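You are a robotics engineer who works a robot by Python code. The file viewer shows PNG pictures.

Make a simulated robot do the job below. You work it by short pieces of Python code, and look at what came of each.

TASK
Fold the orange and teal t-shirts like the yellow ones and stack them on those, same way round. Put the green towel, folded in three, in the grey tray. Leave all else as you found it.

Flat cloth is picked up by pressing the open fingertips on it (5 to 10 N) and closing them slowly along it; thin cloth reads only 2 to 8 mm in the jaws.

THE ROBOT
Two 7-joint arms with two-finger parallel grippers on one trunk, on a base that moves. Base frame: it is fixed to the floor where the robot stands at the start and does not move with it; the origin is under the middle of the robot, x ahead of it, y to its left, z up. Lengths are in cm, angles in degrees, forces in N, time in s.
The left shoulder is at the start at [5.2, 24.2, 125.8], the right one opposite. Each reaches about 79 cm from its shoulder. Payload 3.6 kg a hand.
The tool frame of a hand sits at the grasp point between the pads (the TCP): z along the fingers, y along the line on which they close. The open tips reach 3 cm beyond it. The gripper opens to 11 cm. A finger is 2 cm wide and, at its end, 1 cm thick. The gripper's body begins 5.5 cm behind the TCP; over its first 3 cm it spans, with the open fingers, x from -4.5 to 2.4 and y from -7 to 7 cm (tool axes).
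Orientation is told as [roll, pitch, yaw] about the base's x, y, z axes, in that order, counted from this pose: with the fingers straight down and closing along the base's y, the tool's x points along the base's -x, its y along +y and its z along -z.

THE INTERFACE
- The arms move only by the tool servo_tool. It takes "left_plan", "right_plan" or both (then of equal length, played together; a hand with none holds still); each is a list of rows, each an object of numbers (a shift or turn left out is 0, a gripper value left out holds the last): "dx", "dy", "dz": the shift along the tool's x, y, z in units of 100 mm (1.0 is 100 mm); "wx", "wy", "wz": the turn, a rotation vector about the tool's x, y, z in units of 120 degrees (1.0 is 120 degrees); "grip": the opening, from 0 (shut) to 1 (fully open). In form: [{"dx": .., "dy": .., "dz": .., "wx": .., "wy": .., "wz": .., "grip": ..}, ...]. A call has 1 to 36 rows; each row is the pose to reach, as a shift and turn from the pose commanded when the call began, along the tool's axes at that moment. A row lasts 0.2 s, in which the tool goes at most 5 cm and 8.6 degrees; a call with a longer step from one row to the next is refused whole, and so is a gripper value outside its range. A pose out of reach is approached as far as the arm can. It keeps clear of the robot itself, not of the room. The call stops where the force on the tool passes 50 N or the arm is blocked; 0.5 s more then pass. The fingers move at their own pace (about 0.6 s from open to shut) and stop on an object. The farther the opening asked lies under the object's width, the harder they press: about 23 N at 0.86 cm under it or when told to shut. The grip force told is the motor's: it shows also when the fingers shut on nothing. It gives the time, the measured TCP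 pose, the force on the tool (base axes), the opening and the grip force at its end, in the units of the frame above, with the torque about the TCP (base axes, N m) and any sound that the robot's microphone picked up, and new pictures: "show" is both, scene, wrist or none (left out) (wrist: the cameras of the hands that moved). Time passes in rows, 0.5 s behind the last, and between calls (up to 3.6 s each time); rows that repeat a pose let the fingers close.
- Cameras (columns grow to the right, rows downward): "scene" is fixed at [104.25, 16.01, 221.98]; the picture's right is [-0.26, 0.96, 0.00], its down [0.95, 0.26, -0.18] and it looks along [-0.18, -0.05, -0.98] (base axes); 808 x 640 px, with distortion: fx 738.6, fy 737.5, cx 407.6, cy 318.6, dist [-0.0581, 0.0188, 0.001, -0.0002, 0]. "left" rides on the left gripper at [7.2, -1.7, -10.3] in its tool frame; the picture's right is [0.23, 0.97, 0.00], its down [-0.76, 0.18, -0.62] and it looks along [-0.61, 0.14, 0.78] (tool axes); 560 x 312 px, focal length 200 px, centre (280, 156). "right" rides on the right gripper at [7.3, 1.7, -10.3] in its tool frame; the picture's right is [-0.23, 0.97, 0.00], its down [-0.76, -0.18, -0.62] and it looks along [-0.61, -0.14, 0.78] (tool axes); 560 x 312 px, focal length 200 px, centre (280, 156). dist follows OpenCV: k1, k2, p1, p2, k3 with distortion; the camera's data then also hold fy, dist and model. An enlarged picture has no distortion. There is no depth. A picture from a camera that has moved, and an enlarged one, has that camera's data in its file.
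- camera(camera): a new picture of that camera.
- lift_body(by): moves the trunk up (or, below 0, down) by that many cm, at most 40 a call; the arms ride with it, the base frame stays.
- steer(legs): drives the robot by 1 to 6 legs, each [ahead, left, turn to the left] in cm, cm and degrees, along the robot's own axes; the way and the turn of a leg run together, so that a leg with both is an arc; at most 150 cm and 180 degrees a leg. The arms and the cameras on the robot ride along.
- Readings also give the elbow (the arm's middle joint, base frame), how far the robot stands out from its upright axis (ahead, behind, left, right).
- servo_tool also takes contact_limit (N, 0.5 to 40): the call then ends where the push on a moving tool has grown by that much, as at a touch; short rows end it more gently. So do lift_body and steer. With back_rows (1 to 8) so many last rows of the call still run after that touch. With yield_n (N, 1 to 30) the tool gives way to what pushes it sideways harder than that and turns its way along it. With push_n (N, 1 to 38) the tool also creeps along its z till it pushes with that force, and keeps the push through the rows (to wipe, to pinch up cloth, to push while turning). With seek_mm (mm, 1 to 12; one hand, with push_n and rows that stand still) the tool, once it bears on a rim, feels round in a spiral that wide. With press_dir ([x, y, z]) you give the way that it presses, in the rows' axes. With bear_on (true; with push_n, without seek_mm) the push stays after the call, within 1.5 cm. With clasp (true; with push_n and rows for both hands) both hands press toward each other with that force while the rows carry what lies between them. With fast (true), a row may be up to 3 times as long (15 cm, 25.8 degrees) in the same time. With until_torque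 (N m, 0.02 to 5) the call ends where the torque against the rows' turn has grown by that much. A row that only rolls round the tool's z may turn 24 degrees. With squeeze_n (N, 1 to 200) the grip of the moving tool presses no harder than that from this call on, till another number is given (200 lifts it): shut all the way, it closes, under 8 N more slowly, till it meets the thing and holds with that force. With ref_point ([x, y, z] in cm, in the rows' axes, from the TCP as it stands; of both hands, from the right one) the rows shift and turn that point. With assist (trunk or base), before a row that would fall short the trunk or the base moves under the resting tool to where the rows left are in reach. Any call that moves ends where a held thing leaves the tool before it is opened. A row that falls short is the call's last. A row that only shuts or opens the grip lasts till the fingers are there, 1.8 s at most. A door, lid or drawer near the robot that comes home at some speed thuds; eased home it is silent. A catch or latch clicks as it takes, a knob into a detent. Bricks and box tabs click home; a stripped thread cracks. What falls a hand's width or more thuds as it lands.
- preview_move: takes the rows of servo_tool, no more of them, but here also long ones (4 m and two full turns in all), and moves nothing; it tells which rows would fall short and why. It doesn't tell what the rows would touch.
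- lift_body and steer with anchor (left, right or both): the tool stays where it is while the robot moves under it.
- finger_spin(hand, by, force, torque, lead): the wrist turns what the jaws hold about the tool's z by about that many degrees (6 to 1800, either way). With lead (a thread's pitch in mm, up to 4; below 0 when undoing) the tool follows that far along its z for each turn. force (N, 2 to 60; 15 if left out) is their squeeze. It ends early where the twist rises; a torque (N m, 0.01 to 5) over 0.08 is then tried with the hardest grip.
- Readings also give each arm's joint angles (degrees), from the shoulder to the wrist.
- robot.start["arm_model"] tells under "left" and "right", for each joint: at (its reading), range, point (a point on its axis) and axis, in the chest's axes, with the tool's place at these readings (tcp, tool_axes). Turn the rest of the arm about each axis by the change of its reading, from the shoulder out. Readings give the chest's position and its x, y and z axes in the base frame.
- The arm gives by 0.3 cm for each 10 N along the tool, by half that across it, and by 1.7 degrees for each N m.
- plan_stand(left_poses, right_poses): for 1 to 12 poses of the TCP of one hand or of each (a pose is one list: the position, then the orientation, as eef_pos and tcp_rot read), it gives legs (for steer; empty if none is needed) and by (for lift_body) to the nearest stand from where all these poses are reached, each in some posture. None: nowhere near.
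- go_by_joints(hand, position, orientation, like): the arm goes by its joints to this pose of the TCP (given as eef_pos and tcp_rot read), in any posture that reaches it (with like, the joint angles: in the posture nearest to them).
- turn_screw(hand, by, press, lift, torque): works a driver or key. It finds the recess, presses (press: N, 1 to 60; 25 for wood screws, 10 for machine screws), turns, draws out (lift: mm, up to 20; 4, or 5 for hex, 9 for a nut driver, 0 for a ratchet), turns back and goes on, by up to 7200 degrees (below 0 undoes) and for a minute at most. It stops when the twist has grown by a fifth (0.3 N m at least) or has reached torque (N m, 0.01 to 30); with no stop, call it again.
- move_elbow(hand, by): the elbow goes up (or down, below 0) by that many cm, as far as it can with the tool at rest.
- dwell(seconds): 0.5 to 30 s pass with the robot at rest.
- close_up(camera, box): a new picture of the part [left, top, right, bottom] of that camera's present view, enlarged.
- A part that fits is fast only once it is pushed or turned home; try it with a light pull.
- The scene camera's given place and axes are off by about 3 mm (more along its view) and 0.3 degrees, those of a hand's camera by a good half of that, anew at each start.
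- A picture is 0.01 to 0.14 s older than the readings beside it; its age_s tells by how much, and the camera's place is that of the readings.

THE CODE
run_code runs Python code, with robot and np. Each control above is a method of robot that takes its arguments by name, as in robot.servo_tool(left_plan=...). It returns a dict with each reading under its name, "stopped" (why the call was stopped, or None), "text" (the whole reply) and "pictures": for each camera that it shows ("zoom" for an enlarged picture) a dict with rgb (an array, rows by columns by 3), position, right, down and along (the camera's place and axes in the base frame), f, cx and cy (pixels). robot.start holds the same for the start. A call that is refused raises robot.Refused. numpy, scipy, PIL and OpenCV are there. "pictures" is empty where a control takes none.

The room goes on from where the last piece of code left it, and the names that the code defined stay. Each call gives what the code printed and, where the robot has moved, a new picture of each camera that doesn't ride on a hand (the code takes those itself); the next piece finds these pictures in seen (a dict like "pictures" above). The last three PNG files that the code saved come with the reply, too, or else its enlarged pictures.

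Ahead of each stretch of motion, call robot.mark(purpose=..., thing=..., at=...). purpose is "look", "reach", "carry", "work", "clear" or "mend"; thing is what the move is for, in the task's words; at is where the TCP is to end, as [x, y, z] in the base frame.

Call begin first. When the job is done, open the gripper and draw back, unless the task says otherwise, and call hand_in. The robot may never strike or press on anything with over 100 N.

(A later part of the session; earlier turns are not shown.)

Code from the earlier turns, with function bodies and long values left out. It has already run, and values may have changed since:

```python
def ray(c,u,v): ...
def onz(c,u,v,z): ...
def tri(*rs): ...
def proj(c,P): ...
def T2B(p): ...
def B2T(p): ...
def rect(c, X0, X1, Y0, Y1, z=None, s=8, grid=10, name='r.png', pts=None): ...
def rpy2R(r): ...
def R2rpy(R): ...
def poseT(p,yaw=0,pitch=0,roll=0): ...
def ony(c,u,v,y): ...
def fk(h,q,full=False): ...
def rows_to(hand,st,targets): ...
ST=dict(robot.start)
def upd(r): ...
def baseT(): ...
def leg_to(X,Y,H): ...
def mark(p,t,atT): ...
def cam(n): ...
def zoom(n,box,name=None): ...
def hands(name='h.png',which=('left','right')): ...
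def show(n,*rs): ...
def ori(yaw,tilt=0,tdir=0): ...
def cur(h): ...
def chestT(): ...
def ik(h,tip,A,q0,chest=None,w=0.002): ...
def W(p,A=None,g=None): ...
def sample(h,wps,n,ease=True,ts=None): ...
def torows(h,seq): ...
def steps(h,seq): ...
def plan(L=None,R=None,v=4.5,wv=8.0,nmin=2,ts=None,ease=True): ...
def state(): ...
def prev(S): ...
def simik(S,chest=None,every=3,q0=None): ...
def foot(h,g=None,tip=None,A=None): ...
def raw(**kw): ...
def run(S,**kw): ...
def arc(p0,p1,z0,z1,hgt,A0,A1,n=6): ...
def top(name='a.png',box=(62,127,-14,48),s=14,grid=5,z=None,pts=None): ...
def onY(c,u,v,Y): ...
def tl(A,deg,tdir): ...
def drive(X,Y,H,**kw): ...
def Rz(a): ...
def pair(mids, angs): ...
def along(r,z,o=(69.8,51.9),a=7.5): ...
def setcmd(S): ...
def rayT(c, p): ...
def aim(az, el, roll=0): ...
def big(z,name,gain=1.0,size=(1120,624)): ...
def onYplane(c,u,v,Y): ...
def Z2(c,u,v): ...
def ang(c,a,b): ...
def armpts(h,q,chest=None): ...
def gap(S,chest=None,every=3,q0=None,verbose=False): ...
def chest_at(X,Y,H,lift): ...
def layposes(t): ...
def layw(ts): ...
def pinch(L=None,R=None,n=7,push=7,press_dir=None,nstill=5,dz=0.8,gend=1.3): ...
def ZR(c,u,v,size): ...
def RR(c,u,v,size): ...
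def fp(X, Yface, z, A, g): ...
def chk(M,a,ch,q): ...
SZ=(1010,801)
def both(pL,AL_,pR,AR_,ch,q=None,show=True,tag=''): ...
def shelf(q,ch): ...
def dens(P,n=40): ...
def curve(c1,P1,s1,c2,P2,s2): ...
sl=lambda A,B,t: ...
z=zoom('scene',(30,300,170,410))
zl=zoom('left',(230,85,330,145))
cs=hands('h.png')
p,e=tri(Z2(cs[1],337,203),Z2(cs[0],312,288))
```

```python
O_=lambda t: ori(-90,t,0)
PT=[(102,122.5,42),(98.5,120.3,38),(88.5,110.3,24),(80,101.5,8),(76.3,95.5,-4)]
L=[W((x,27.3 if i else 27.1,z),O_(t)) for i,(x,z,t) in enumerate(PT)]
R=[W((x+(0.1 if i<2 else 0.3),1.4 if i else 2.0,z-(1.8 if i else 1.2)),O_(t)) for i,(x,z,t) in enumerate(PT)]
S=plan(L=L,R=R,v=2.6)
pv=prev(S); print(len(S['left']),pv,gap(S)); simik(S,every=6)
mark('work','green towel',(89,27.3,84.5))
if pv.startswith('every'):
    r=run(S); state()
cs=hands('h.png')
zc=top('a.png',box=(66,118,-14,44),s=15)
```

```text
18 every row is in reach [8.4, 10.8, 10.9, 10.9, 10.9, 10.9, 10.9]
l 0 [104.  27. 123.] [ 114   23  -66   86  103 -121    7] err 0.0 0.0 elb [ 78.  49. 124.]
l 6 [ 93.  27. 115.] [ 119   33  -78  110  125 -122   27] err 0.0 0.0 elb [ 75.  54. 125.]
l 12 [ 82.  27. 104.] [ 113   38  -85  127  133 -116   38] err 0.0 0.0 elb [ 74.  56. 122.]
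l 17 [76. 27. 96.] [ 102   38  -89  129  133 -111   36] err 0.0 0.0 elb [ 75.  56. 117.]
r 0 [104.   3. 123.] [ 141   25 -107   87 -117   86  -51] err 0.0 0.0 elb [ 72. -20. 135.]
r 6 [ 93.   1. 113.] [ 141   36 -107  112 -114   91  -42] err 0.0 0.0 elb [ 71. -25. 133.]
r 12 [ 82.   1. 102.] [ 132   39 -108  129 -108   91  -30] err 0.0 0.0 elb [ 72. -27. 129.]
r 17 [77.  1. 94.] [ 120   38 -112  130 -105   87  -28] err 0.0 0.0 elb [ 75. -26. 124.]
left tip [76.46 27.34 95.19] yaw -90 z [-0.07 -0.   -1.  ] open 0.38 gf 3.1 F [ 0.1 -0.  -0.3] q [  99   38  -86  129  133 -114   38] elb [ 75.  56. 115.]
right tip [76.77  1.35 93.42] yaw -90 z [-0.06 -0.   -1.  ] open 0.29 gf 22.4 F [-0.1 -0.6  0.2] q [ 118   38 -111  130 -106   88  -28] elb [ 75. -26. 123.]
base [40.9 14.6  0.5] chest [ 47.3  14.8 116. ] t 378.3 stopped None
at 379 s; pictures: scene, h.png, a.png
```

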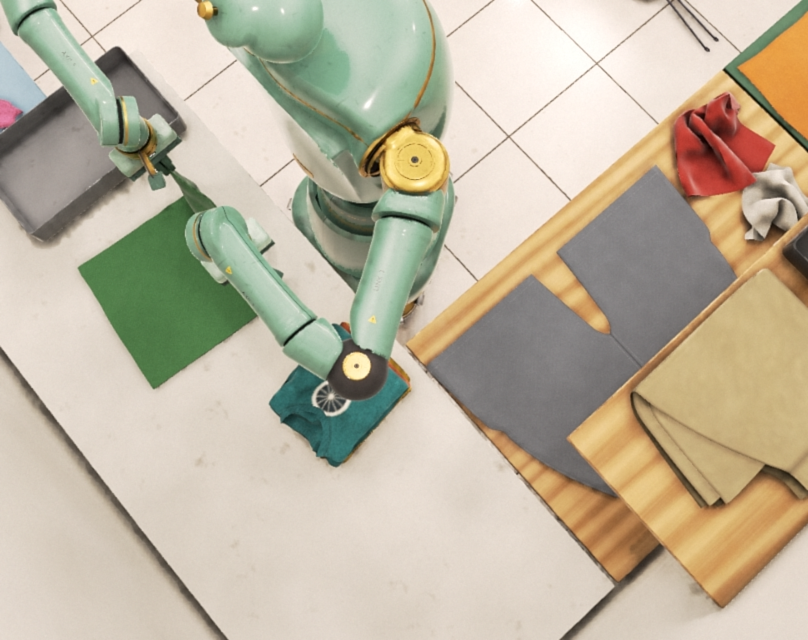

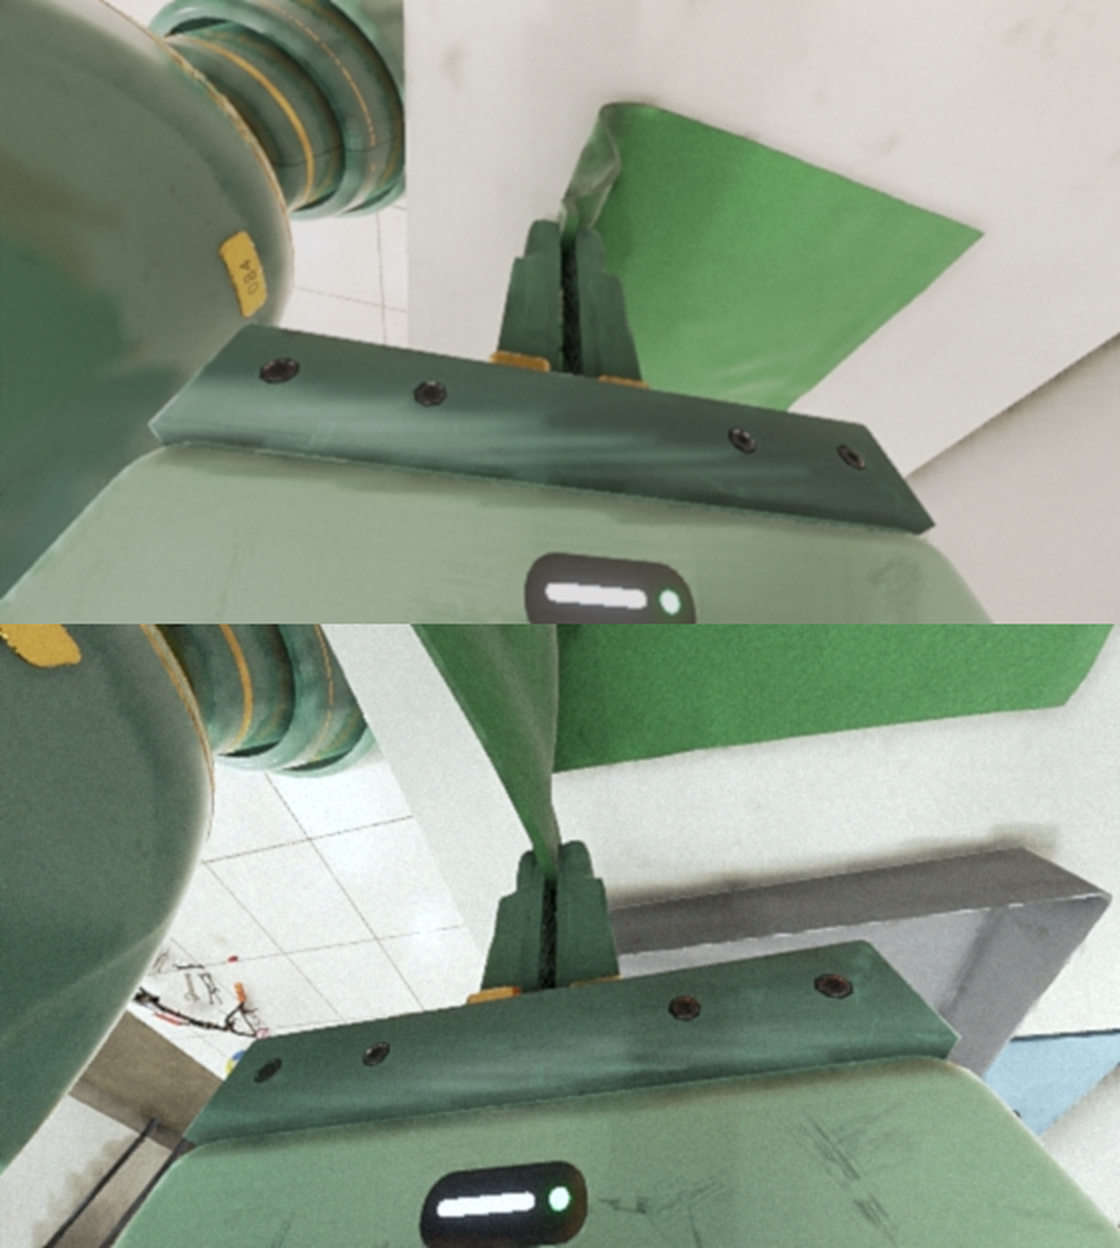

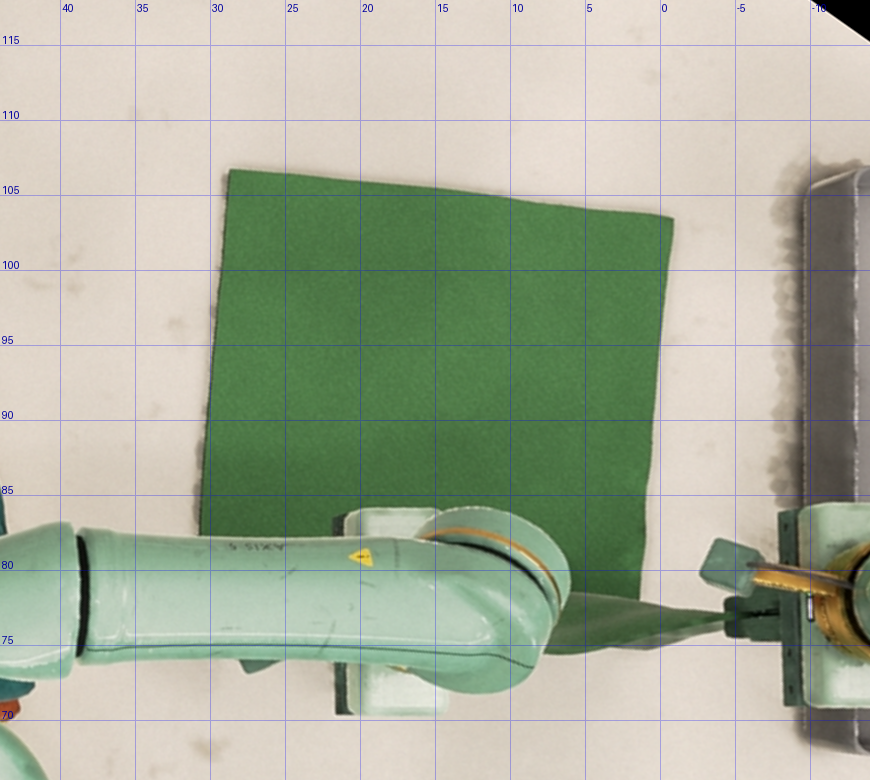

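```python
zl=zoom('left',(255,35,375,125)); big(zl,'l.png',1.4,(1120,624))
zs=zoom('scene',(150,160,230,225)); big(zs,'s.png',1.4,(1010,801))
print(B2T(onz(cs[0],985/2,234/2,80.4)).round(1),B2T(onz(cs[0],650/2,104/2,80.4)).round(1),B2T(onz(cs[1],1064/2,(705-624)/2,80.4)).round(1),B2T(onz(cs[1],555/2,(772-624)/2,80.4)).round(1))
print(B2T(cs[0]['position']).round(1),B2T(cs[1]['position']).round(1))
```

```text
[106.6  28.3  80.4] [80.4 30.5 80.4] [103.2  -1.1  80.4] [75.5  1.2 80.4]
[ 75.6  34.6 108.6] [ 79.3   8.6 106.6]
at 379 s; pictures: l.png, s.png
```

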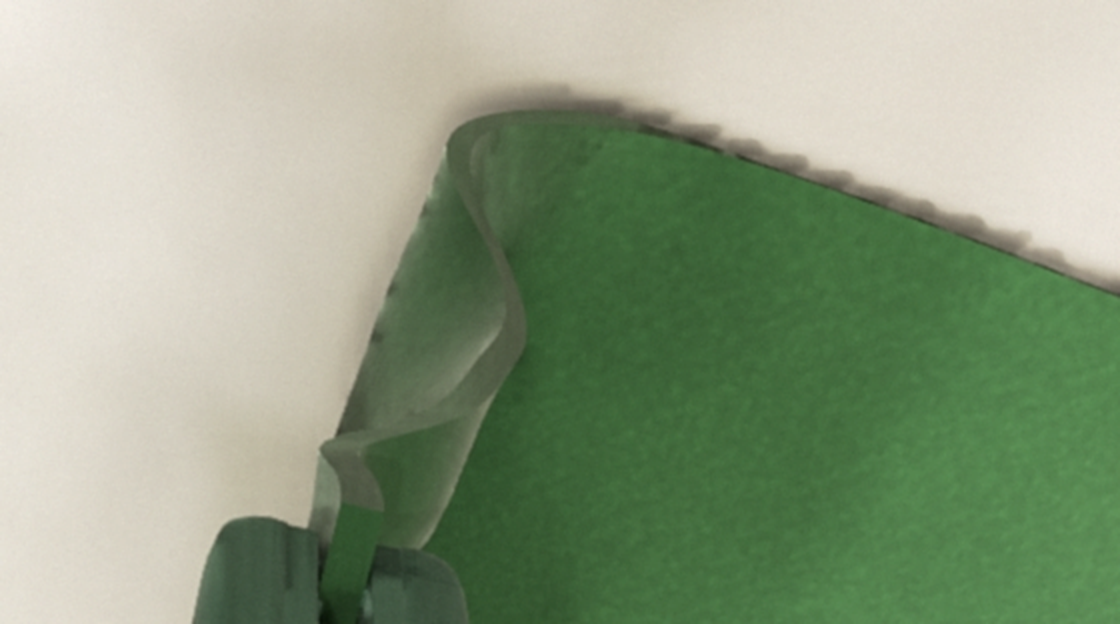

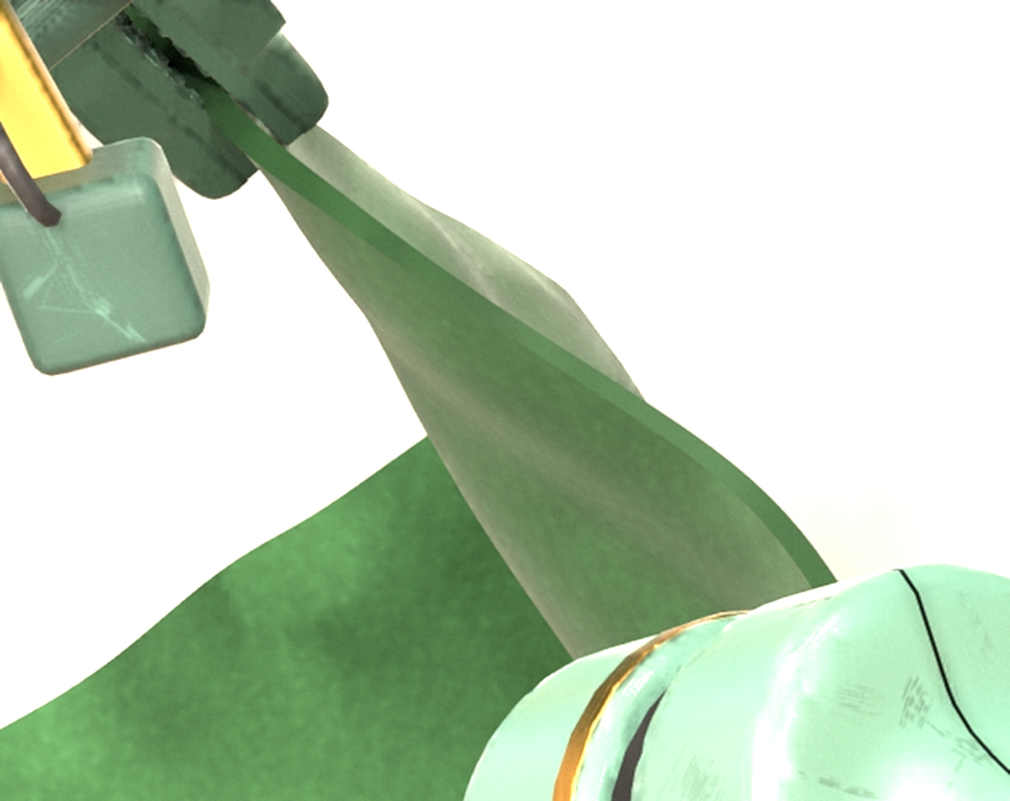

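```python
O5=lambda t,yaw=-95: ori(yaw,t,yaw+90)
L=[W((81,27.9,93),O5(-14,-92)),W((85.8,28.15,87.8),O5(-27,-94)),W((88.35,28.15,82.0),O5(-37))]
R=[W((78.8,1.8,90.8),O5(-14,-92)),W((81.8,2.05,86.5),O5(-27,-94)),W((83.4,2.05,82.0),O5(-37))]
S=plan(L=L,R=R,v=2.2,wv=5,ts=[0,0.3,0.66,1])
pv=prev(S); print(len(S['left']),pv,gap(S)); simik(S,every=4); print([round(float(np.linalg.norm(a[0]-b[0])),1) for a,b in zip(S['left'],S['right'])])
if pv.startswith('every'):
    r=run(S); state()
    cs=hands('h.png')
    zc=top('a.png',box=(66,118,-14,44),s=15)
```

```text
13 every row is in reach [11.0, 11.1, 11.2, 11.3, 11.3, 11.3]
l 0 [77. 27. 95.] [  99   38  -86  128  134 -114   37] err 0.0 0.0 elb [ 75.  56. 115.]
l 4 [82. 28. 92.] [  94   34  -86  107  141 -120   22] err 0.0 0.0 elb [ 76.  54. 113.]
l 8 [87. 28. 87.] [  87   23  -88   77  148 -129    8] err 0.0 0.0 elb [ 78.  49. 109.]
l 12 [88. 28. 82.] [  83   13  -90   53  152 -137   -1] err 0.0 0.0 elb [ 79.  43. 107.]
r 0 [77.  1. 93.] [ 118   38 -111  129 -106   88  -29] err 0.0 0.0 elb [ 75. -26. 123.]
r 4 [79.  2. 90.] [ 111   35 -112  114  -98   90  -41] err 0.0 0.0 elb [ 77. -25. 120.]
r 8 [82.  2. 86.] [ 102   28 -114   91  -90   97  -59] err 0.0 0.0 elb [ 78. -21. 116.]
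r 12 [83.  2. 82.] [  96   22 -116   76  -87  102  -71] err 0.0 0.0 elb [ 79. -18. 113.]
[26.1, 26.1, 26.2, 26.3, 26.3, 26.4, 26.4, 26.4, 26.5, 26.5, 26.5, 26.6, 26.6]
left tip [88.46 28.02 82.12] yaw -95 z [-0.6   0.05 -0.8 ] open 0.41 gf 3.6 F [0.2 0.2 0.2] q [  84   13  -92   53  152 -134   -3] elb [ 79.  43. 107.]
right tip [83.39  2.   82.05] yaw -95 z [-0.6   0.06 -0.8 ] open 0.29 gf 22.6 F [-0.1 -0.9  0.9] q [  97   22 -117   76  -85  101  -71] elb [ 79. -18. 113.]
base [40.9 14.6  0.5] chest [ 47.3  14.8 116.2] t 382.2 stopped None
at 382 s; pictures: scene, h.png, a.png
```

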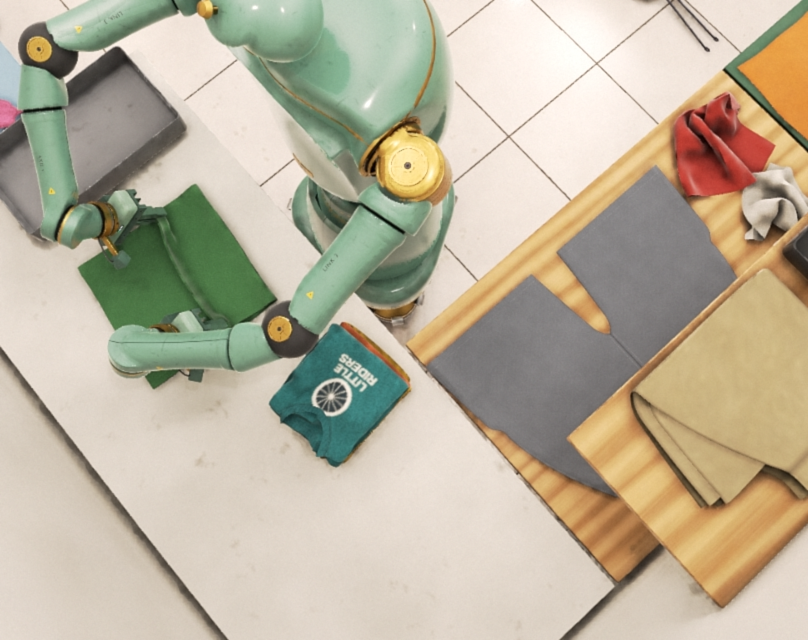

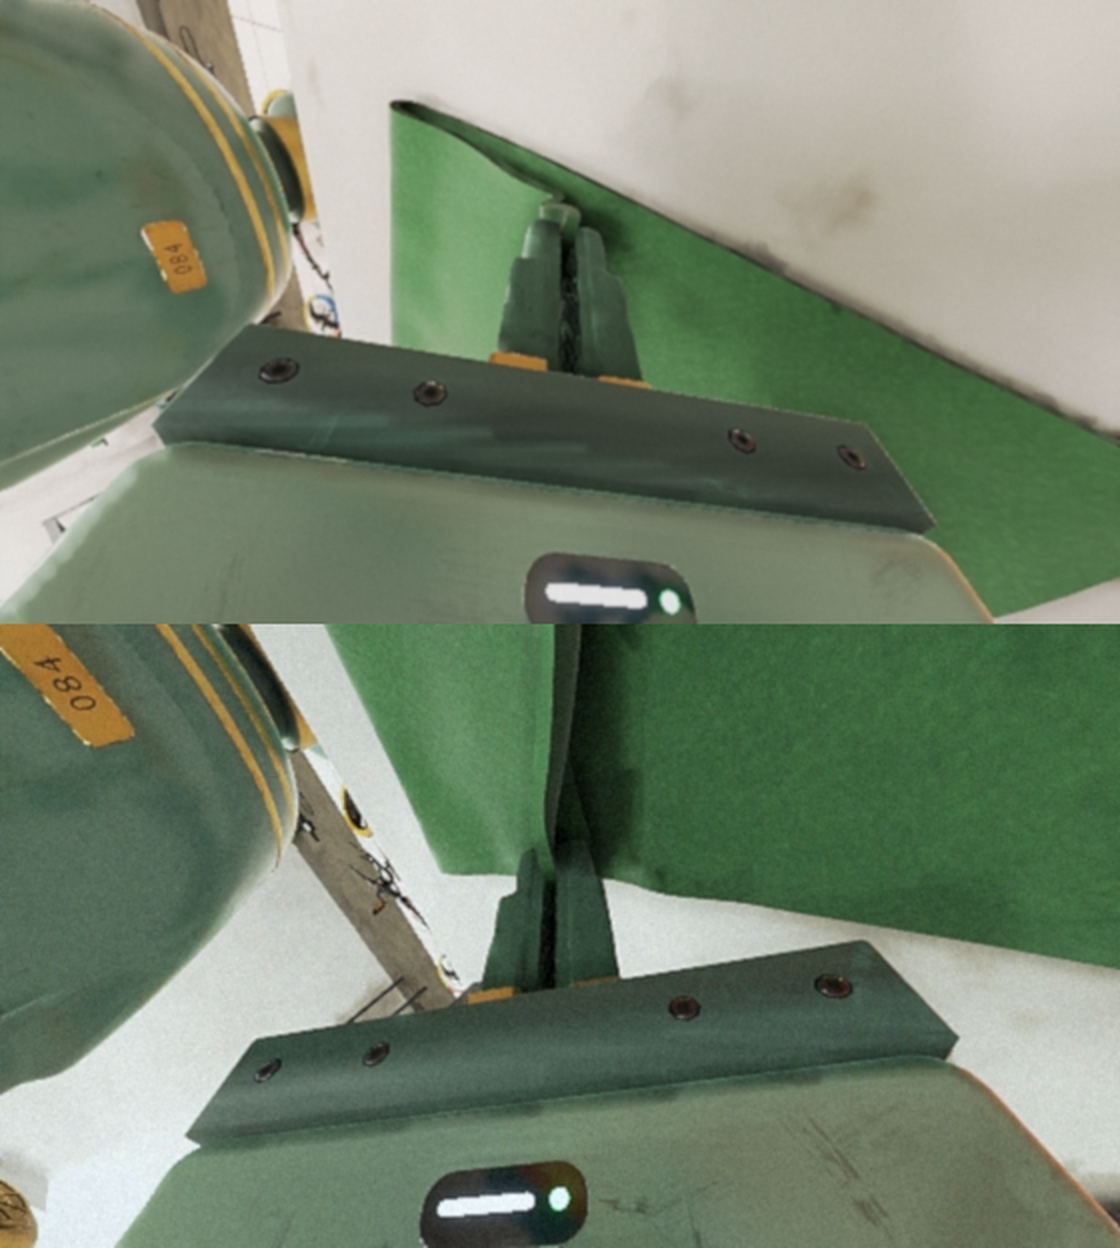

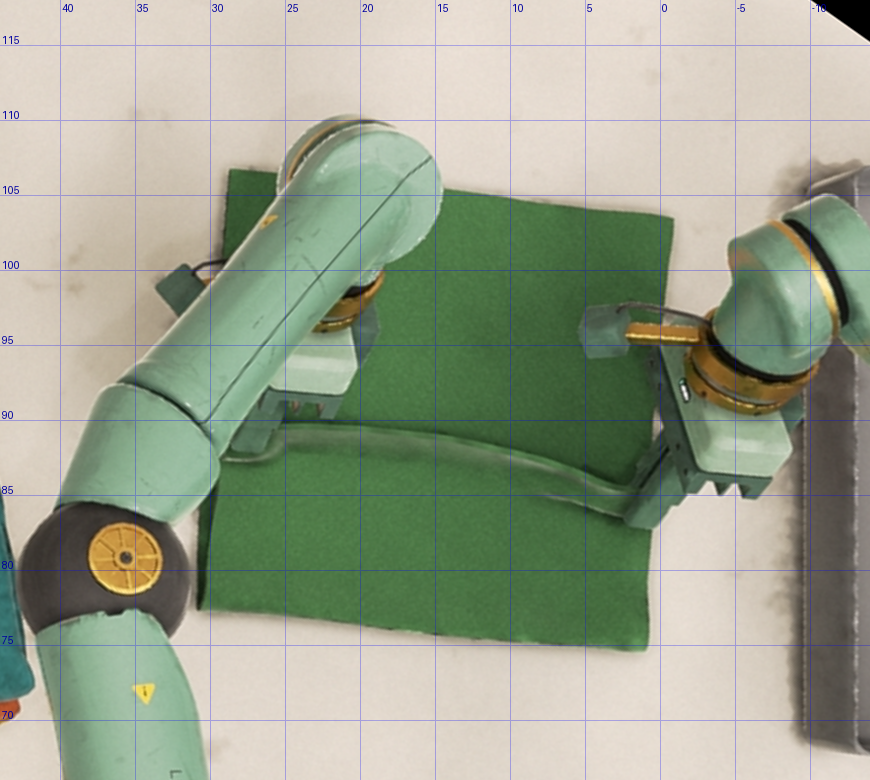

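```python
pl,Al=cur('left');pr,Ar=cur('right')
uu=np.array([np.cos(np.radians(-5.5)),np.sin(np.radians(-5.5)),0]);vv=np.array([-uu[1],uu[0],0])
mark('clear','green towel',pl+[8,0,12])
L=[W(pl+0.3*uu+[0,0,0.3],Al,2.2),W(pl+2.6*uu+[0,0,1.6],O5(-32),2.8),W(pl+8*uu+[0,0,7],O5(-12),3.6),W((103.5,27.3,93),O5(6),3.6)]
R=[W(pr+0.3*uu+[0,0,0.3],Ar,2.2),W(pr+3.6*uu+[0,0,1.6],O5(-32),2.8),W(pr+9.5*uu+[0,0,7],O5(-12),3.6),W((101,0.8,93),O5(4),3.6)]
S=plan(L=L,R=R,v=3.6,ts=[0,0.2,0.42,0.7,1],nmin=12)
pv=prev(S); print(len(S['left']),pv,gap(S))
if pv.startswith('every'):
    r=run(S); 
    mark('reach','green towel',(105.2,27.2,84.5))
    r=upd(robot.lift_body(by=-8)); print(r['stopped']); state()
    cs=hands('h.png')
    zc=top('a.png',box=(66,118,-14,44),s=15)
```

```text
12 every row is in reach [11.3, 11.3, 11.2, 11.5, 11.6]
None
left tip [103.45  27.33  85.13] yaw -95 z [ 0.1  -0.01 -0.99] open 3.62 gf 0.1 F [-0.2  0.2 -0.2] q [  96   22  -76   78  113 -115   -4] elb [ 82.  49. 103.]
right tip [101.     0.86  85.04] yaw -95 z [ 0.07 -0.   -1.  ] open 3.62 gf 0.0 F [-0.3 -0.6  0. ] q [ 118   27 -111   86 -107   89  -54] elb [ 81. -21. 113.]
base [40.9 14.6  0.5] chest [ 50.4  14.8 108.1] t 391.7 stopped None
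at 392 s; pictures: scene, h.png, a.png
```

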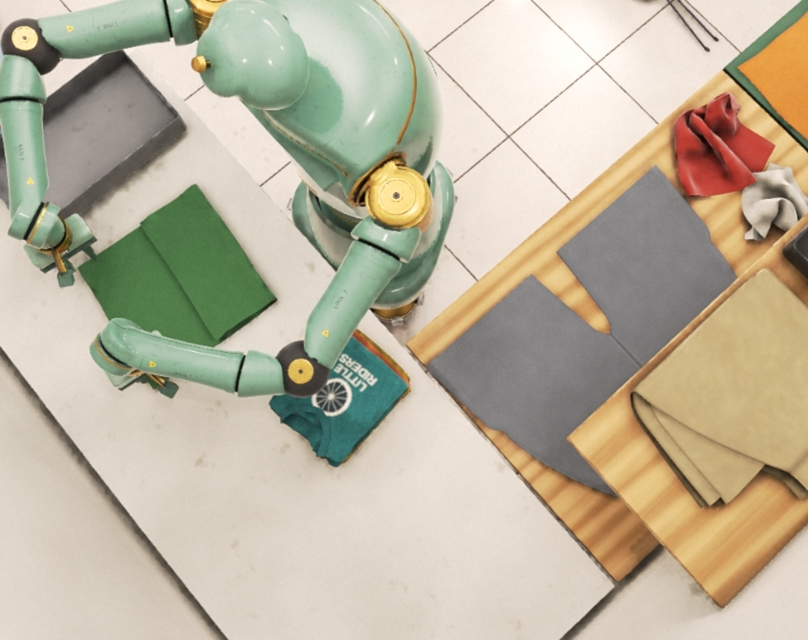

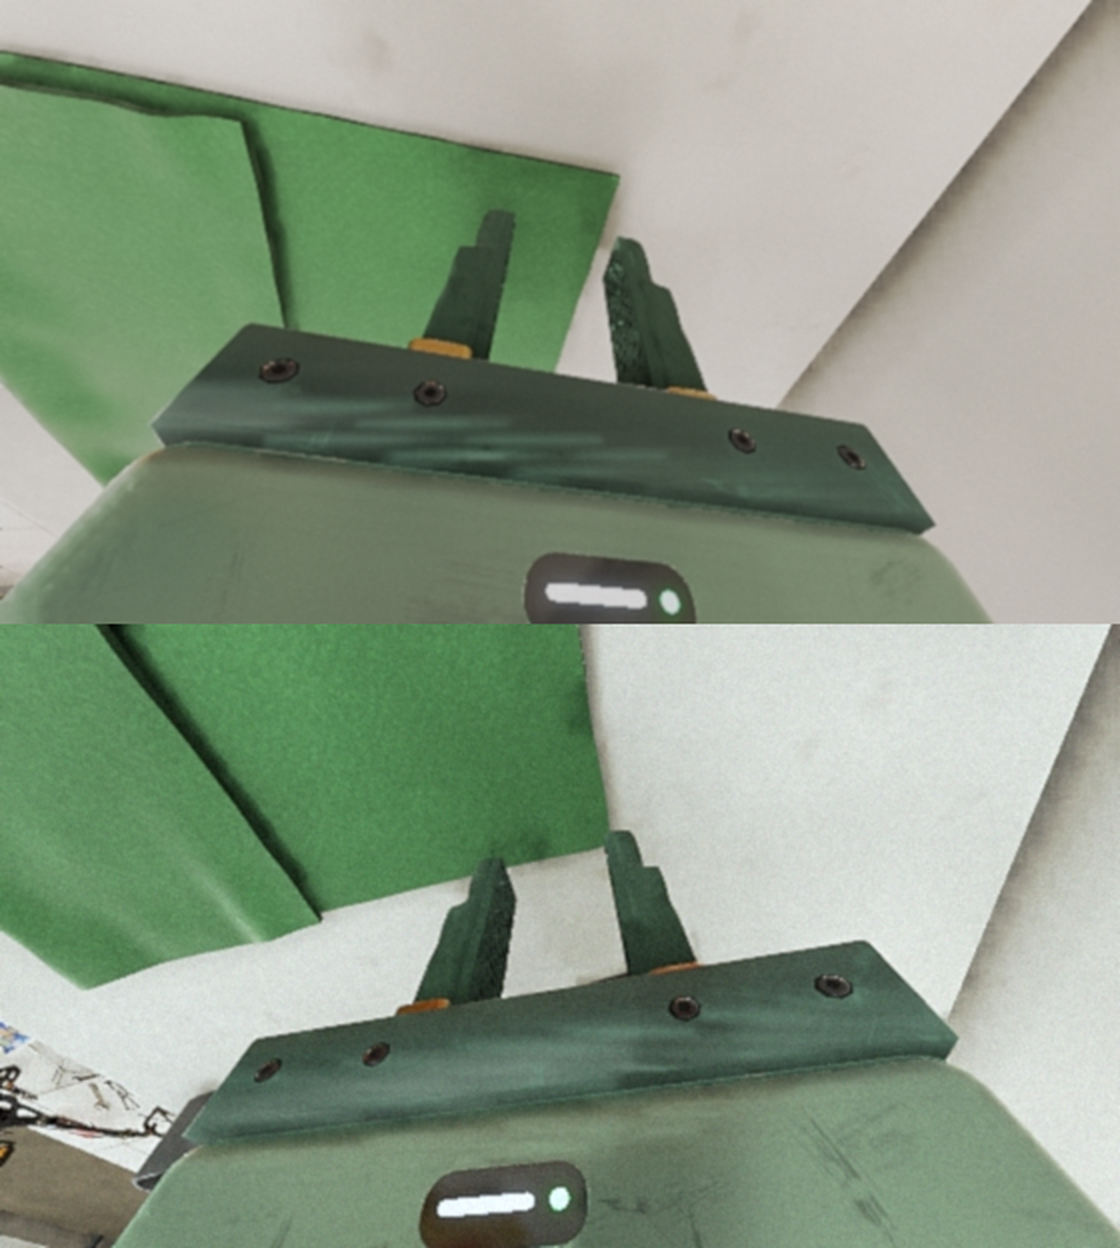

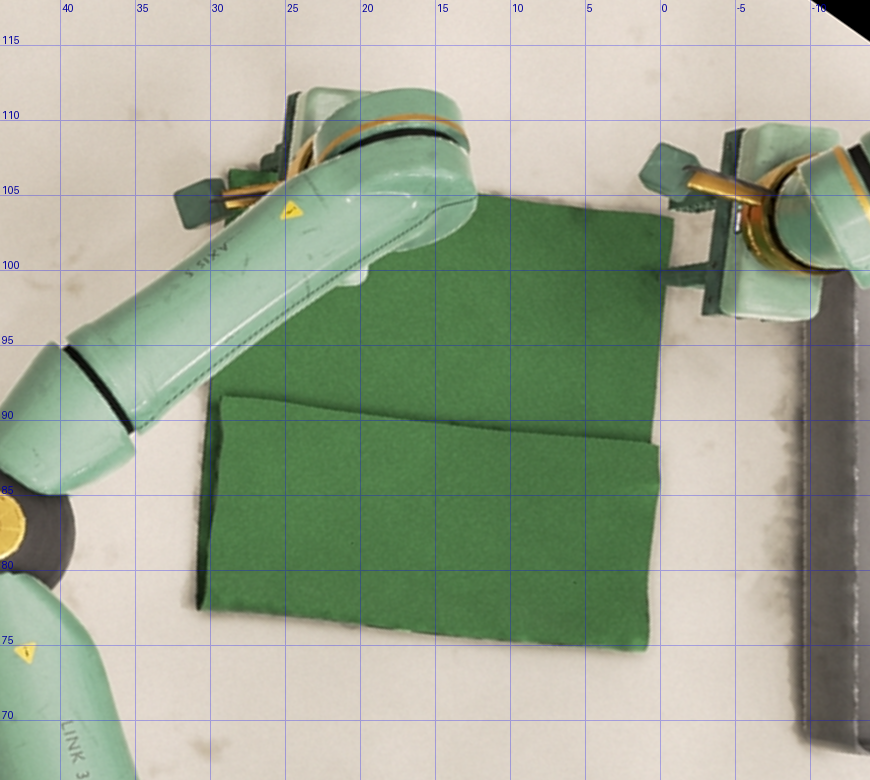

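```python
Pl=B2T(onz(cs[0],619/2,176/2,80.4));Pr=B2T(onz(cs[1],610/2,(847-624)/2,80.4));print(Pl.round(1),Pr.round(1))
print(B2T(onz(cs[0],241/2,122/2,80.9)).round(1),B2T(onz(cs[1],322/2,(919-624)/2,80.9)).round(1))
AP=O5(-4,-95.5)
tl_=Pl-1.3*uu-1.5*vv;tr_=Pr-1.3*uu+1.5*vv;tl_[2]=tr_[2]=81.5
S=plan(L=[W(tl_+[-0.2,0,1.3],AP,3.6),W(tl_,AP,3.6)],R=[W(tr_+[-0.2,0,1.3],AP,3.6),W(tr_,AP,3.6)],v=2.0,nmin=4)
pv=prev(S); print(len(S['left']),pv,tl_,tr_)
if pv.startswith('every') and abs(Pl[0]-106.6)<0.7 and abs(Pr[0]-103.3)<0.7:
    run(S); state()
    sh=tuple(-1.2*uu[:2])
    pinch(L=sh,R=sh,dz=0.8,nstill=5,push=7); state()
    cs=hands('h.png')
```

```text
[106.5  28.5  80.4] [103.2  -1.2  80.4]
[91.3 29.2 80.9] [88.2  0.3 80.9]
4 every row is in reach [105.03152277  27.15355433  81.5       ] [102.00897963   0.43883915  81.5       ]
left tip [105.06  27.17  81.29] yaw -95 z [-0.07  0.   -1.  ] open 3.62 gf 0.0 F [ 0.   0.  -0.4] q [  94   13  -76   55  118 -119  -15] elb [ 83.  43. 102.]
right tip [102.02   0.43  81.38] yaw -95 z [-0.07  0.01 -1.  ] open 3.62 gf 0.1 F [-0.4 -0.5  0.3] q [ 112   22 -112   72 -101   92  -66] elb [ 82. -18. 110.]
base [40.9 14.6  0.5] chest [ 50.5  14.8 108.1] t 392.9 stopped None
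left tip [103.88  27.22  80.04] yaw -96 z [-0.06  0.   -1.  ] open 0.65 gf 7.5 F [1.7 0.1 6.3] q [  92   15  -77   60  116 -117  -13] elb [ 82.  45. 101.]
right tip [100.8    0.54  80.23] yaw -95 z [-0.07  0.01 -1.  ] open 0.6 gf 7.3 F [ 0.4 -2.   7.6] q [ 112   23 -112   75 -102   90  -62] elb [ 82. -19. 110.]
base [40.9 14.6  0.5] chest [ 50.4  14.8 108.1] t 396.2 stopped None
at 396 s; pictures: scene, h.png
```

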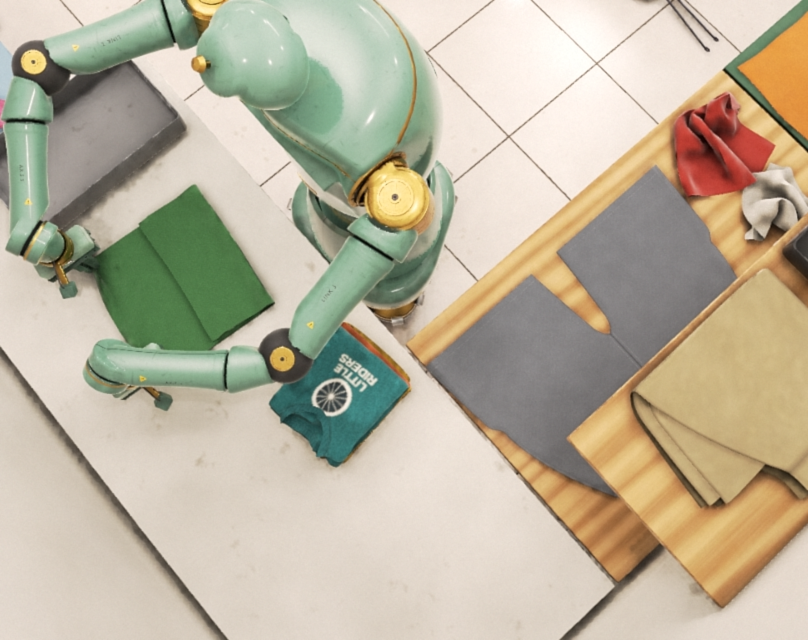

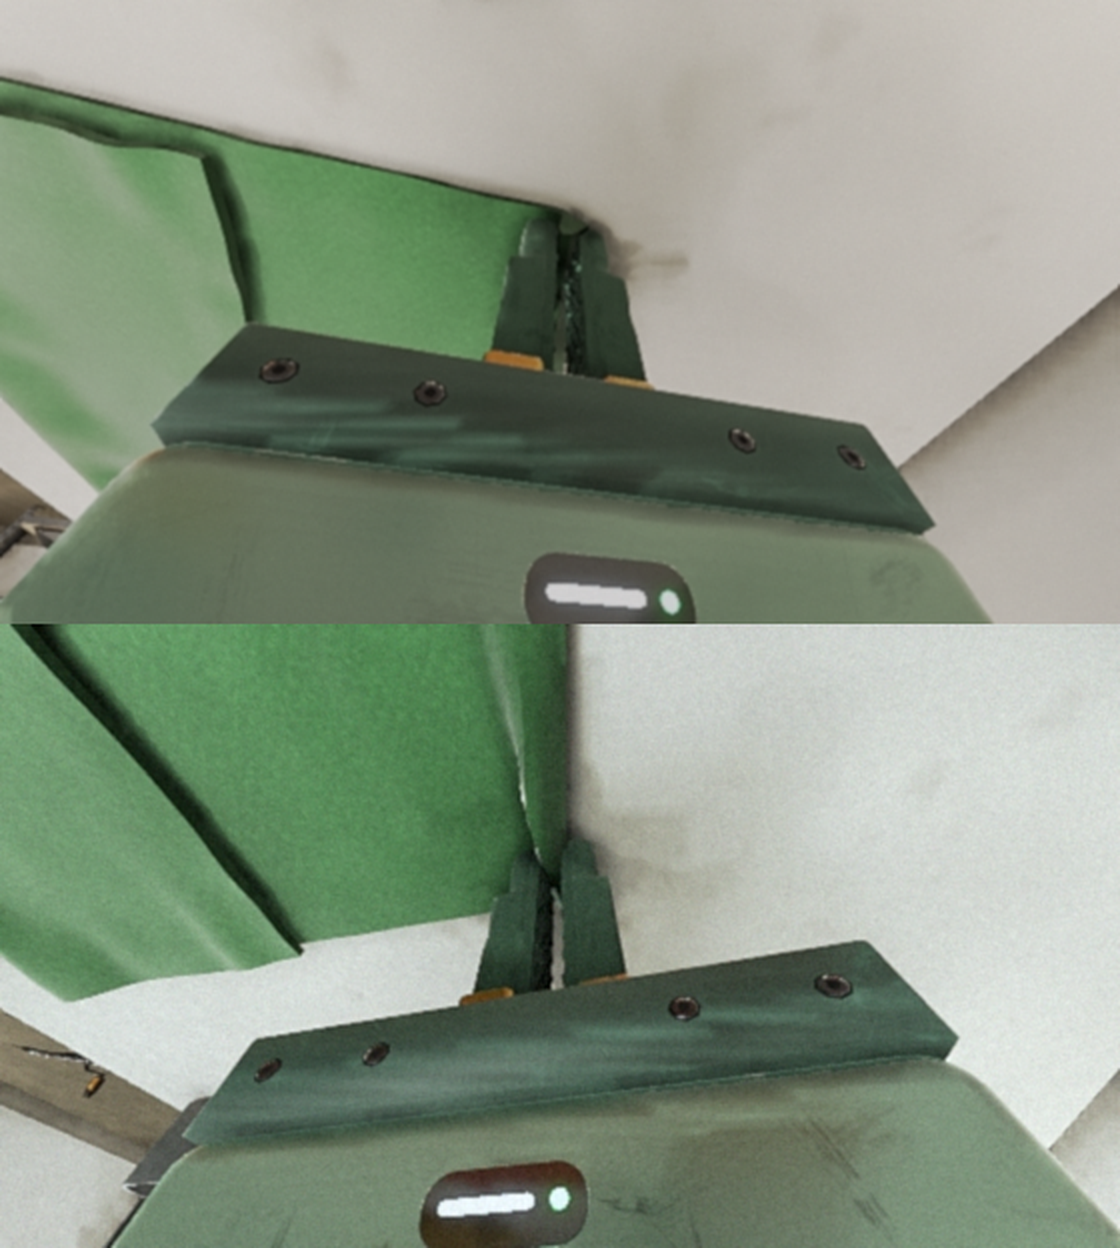

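```python
zc=top('a.png',box=(66,118,-14,44),s=15)
print('flap1 edge',B2T(onz(cs[0],201/2,157/2,80.9)).round(1),B2T(onz(cs[1],302/2,(951-624)/2,80.9)).round(1),'fold1 right',B2T(onz(cs[1],68/2,(1001-624)/2,80.6)).round(1))
pl,Al=cur('left');pr,Ar=cur('right')
def fold2(p0,d,zend,t1):
    # half circle from the pinch to the mirror place, d = way along -uu
    out=[]
    for ph,t in((25,0),(55,6),(90,14),(125,22),(155,27),(180,t1)):
        a=np.radians(ph); s=d/2*(1-np.cos(a)); h=(d/2-0.6)*np.sin(a)
        p=p0-uu*s; p[2]=80.2+(zend-80.2)*ph/180+h; out.append(W(p,O5(t,-95.5)))
    return out
S=plan(L=fold2(pl,21.2,82.5,30),R=fold2(pr,21.0,82.5,30),v=2.8)
print(len(S['left']),prev(S),gap(S)); simik(S,every=4)
```

```text
flap1 edge [91.9 29.  80.9] [88.5  0.3 80.9] fold1 right [72.   0.6 80.6]
16 left hand would fall short: row 13, 14, 15, 16 (row 13: joint 4 at its end (1 is at the shoulder); short by 0.7 cm and 1.0 degrees; the last pose is in reach with the trunk moved by 5.0 cm; with assist the robot looks for a place from which the rows are in reach)
right hand would fall short: row 13, 14, 15, 16 (row 13: joint 4 at its end (1 is at the shoulder); short by 2.5 cm and 2.0 degrees; the last pose is in reach with the trunk moved by 5.0 cm; with assist the robot looks for a place from which the rows are in reach) [11.8, 11.8, 11.8, 11.8, 10.8, 9.8, 9.8]
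l 0 [104.  27.  81.] [  93   16  -77   61  117 -117  -13] err 0.0 0.0 elb [ 82.  45. 102.]
l 4 [100.  28.  88.] [ 100   26  -78   85  122 -119    2] err 0.0 0.0 elb [ 81.  50. 106.]
l 8 [92. 28. 91.] [ 103   39  -79  119  117 -117   22] err 0.0 0.0 elb [ 78.  56. 107.]
l 12 [84. 29. 87.] [  94   44  -83  144   99 -120   41] err 0.4 0.5 elb [ 76.  59. 103.]
l 15 [83. 29. 82.] [  81   43  -82  144   86 -124   41] err 1.4 1.4 elb [75. 58. 98.]
r 0 [101.   1.  81.] [ 112   24 -112   76 -102   90  -62] err 0.0 0.0 elb [ 82. -19. 110.]
r 4 [97.  1. 88.] [ 122   31 -109   96 -108   92  -49] err 0.0 0.0 elb [ 80. -23. 115.]
r 8 [89.  2. 91.] [ 128   37 -106  126 -120   94  -24] err 0.0 0.0 elb [ 77. -26. 117.]
r 12 [81.  2. 86.] [ 114   31 -102  144 -151  114   -8] err 1.2 1.4 elb [ 81. -23. 112.]
r 15 [80.  3. 82.] [ 109   26 -110  144 -164  116   -2] err 1.8 2.0 elb [ 82. -20. 109.]
at 396 s; pictures: scene, a.png
```

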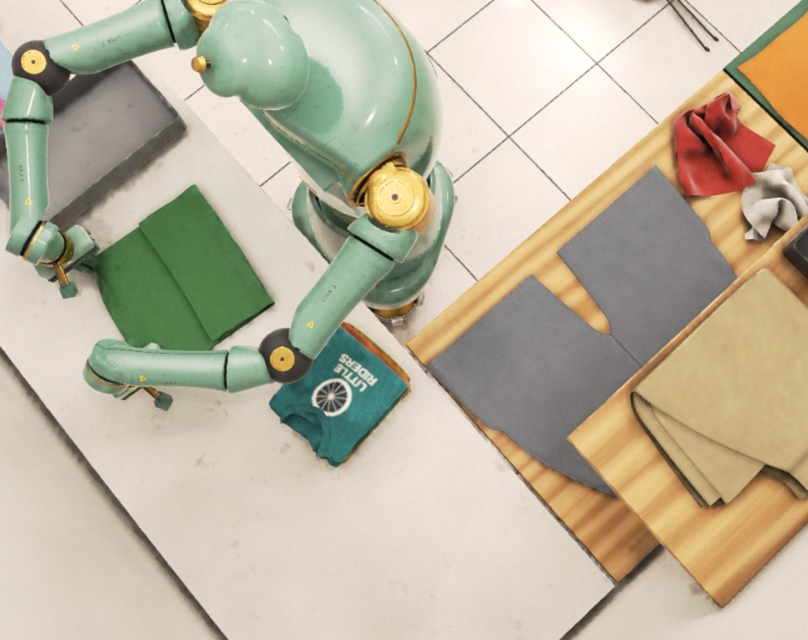

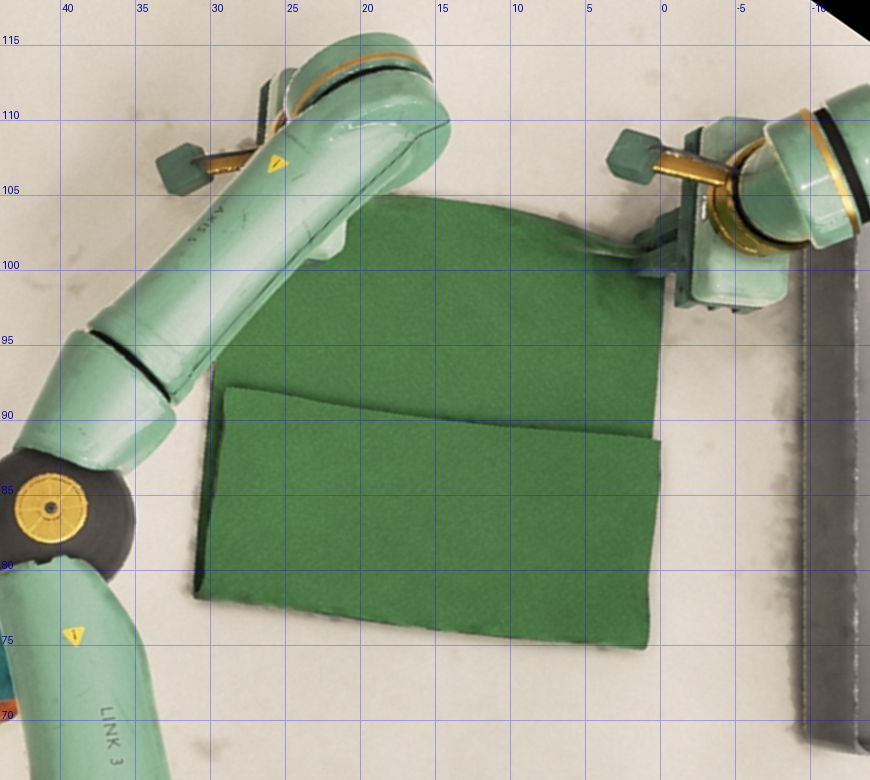

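```python
def fp2(p0,s,z,t): 
    p=p0-uu*s; p[2]=z; return W(p,O5(t,-95.5))
pl0,pr0=pl.copy(),pr.copy()
S=plan(L=[fp2(pl0,0.9,83.8,0),fp2(pl0,3.6,87.6,5),fp2(pl0,7.2,89.8,11)],R=[fp2(pr0,0.9,83.9,0),fp2(pr0,3.7,87.9,5),fp2(pr0,7.6,90.2,11)],v=2.4)
pv=prev(S); print(len(S['left']),pv)
mark('work','green towel',(81.2,29.2,85))
if pv.startswith('every'):
    r=run(S); state()
    if not r['stopped'] and ST['left_opening']>0.15 and ST['right_opening']>0.15:
        X,Y,H=baseT(); drive(X-7,Y+0.67,H); state()
    cs=hands('h.png')
    zc=top('a.png',box=(66,118,-14,44),s=15)
```

```text
8 every row is in reach
left tip [96.66 27.88 89.55] yaw -95 z [ 0.19 -0.01 -0.98] open 0.43 gf 23.2 F [ 0.3 -0.4 -0.4] q [ 101   33  -78  103  118 -117   12] elb [ 80.  54. 106.]
right tip [93.22  1.25 89.88] yaw -95 z [ 0.19 -0.02 -0.98] open 0.43 gf 22.9 F [-0.4 -0.4  0.1] q [ 127   35 -109  112 -114   91  -35] elb [ 78. -25. 117.]
base [40.9 14.6  0.5] chest [ 50.5  14.8 108.1] t 398.4 stopped None
drive -> [34.6 15.4  0.3] None []
left tip [89.84 28.39 89.59] yaw -96 z [ 0.19 -0.01 -0.98] open 0.43 gf 22.9 F [-0.  -0.1 -0.4] q [ 101   32  -78  103  118 -117   12] elb [ 73.  54. 106.]
right tip [86.34  1.82 89.94] yaw -95 z [ 0.19 -0.02 -0.98] open 0.43 gf 23.2 F [-0.6 -0.3 -0.1] q [ 127   35 -109  112 -114   91  -35] elb [ 71. -24. 117.]
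base [34.6 15.4  0.3] chest [ 43.6  15.4 108.1] t 399.7 stopped None
at 401 s; pictures: scene, h.png, a.png
```

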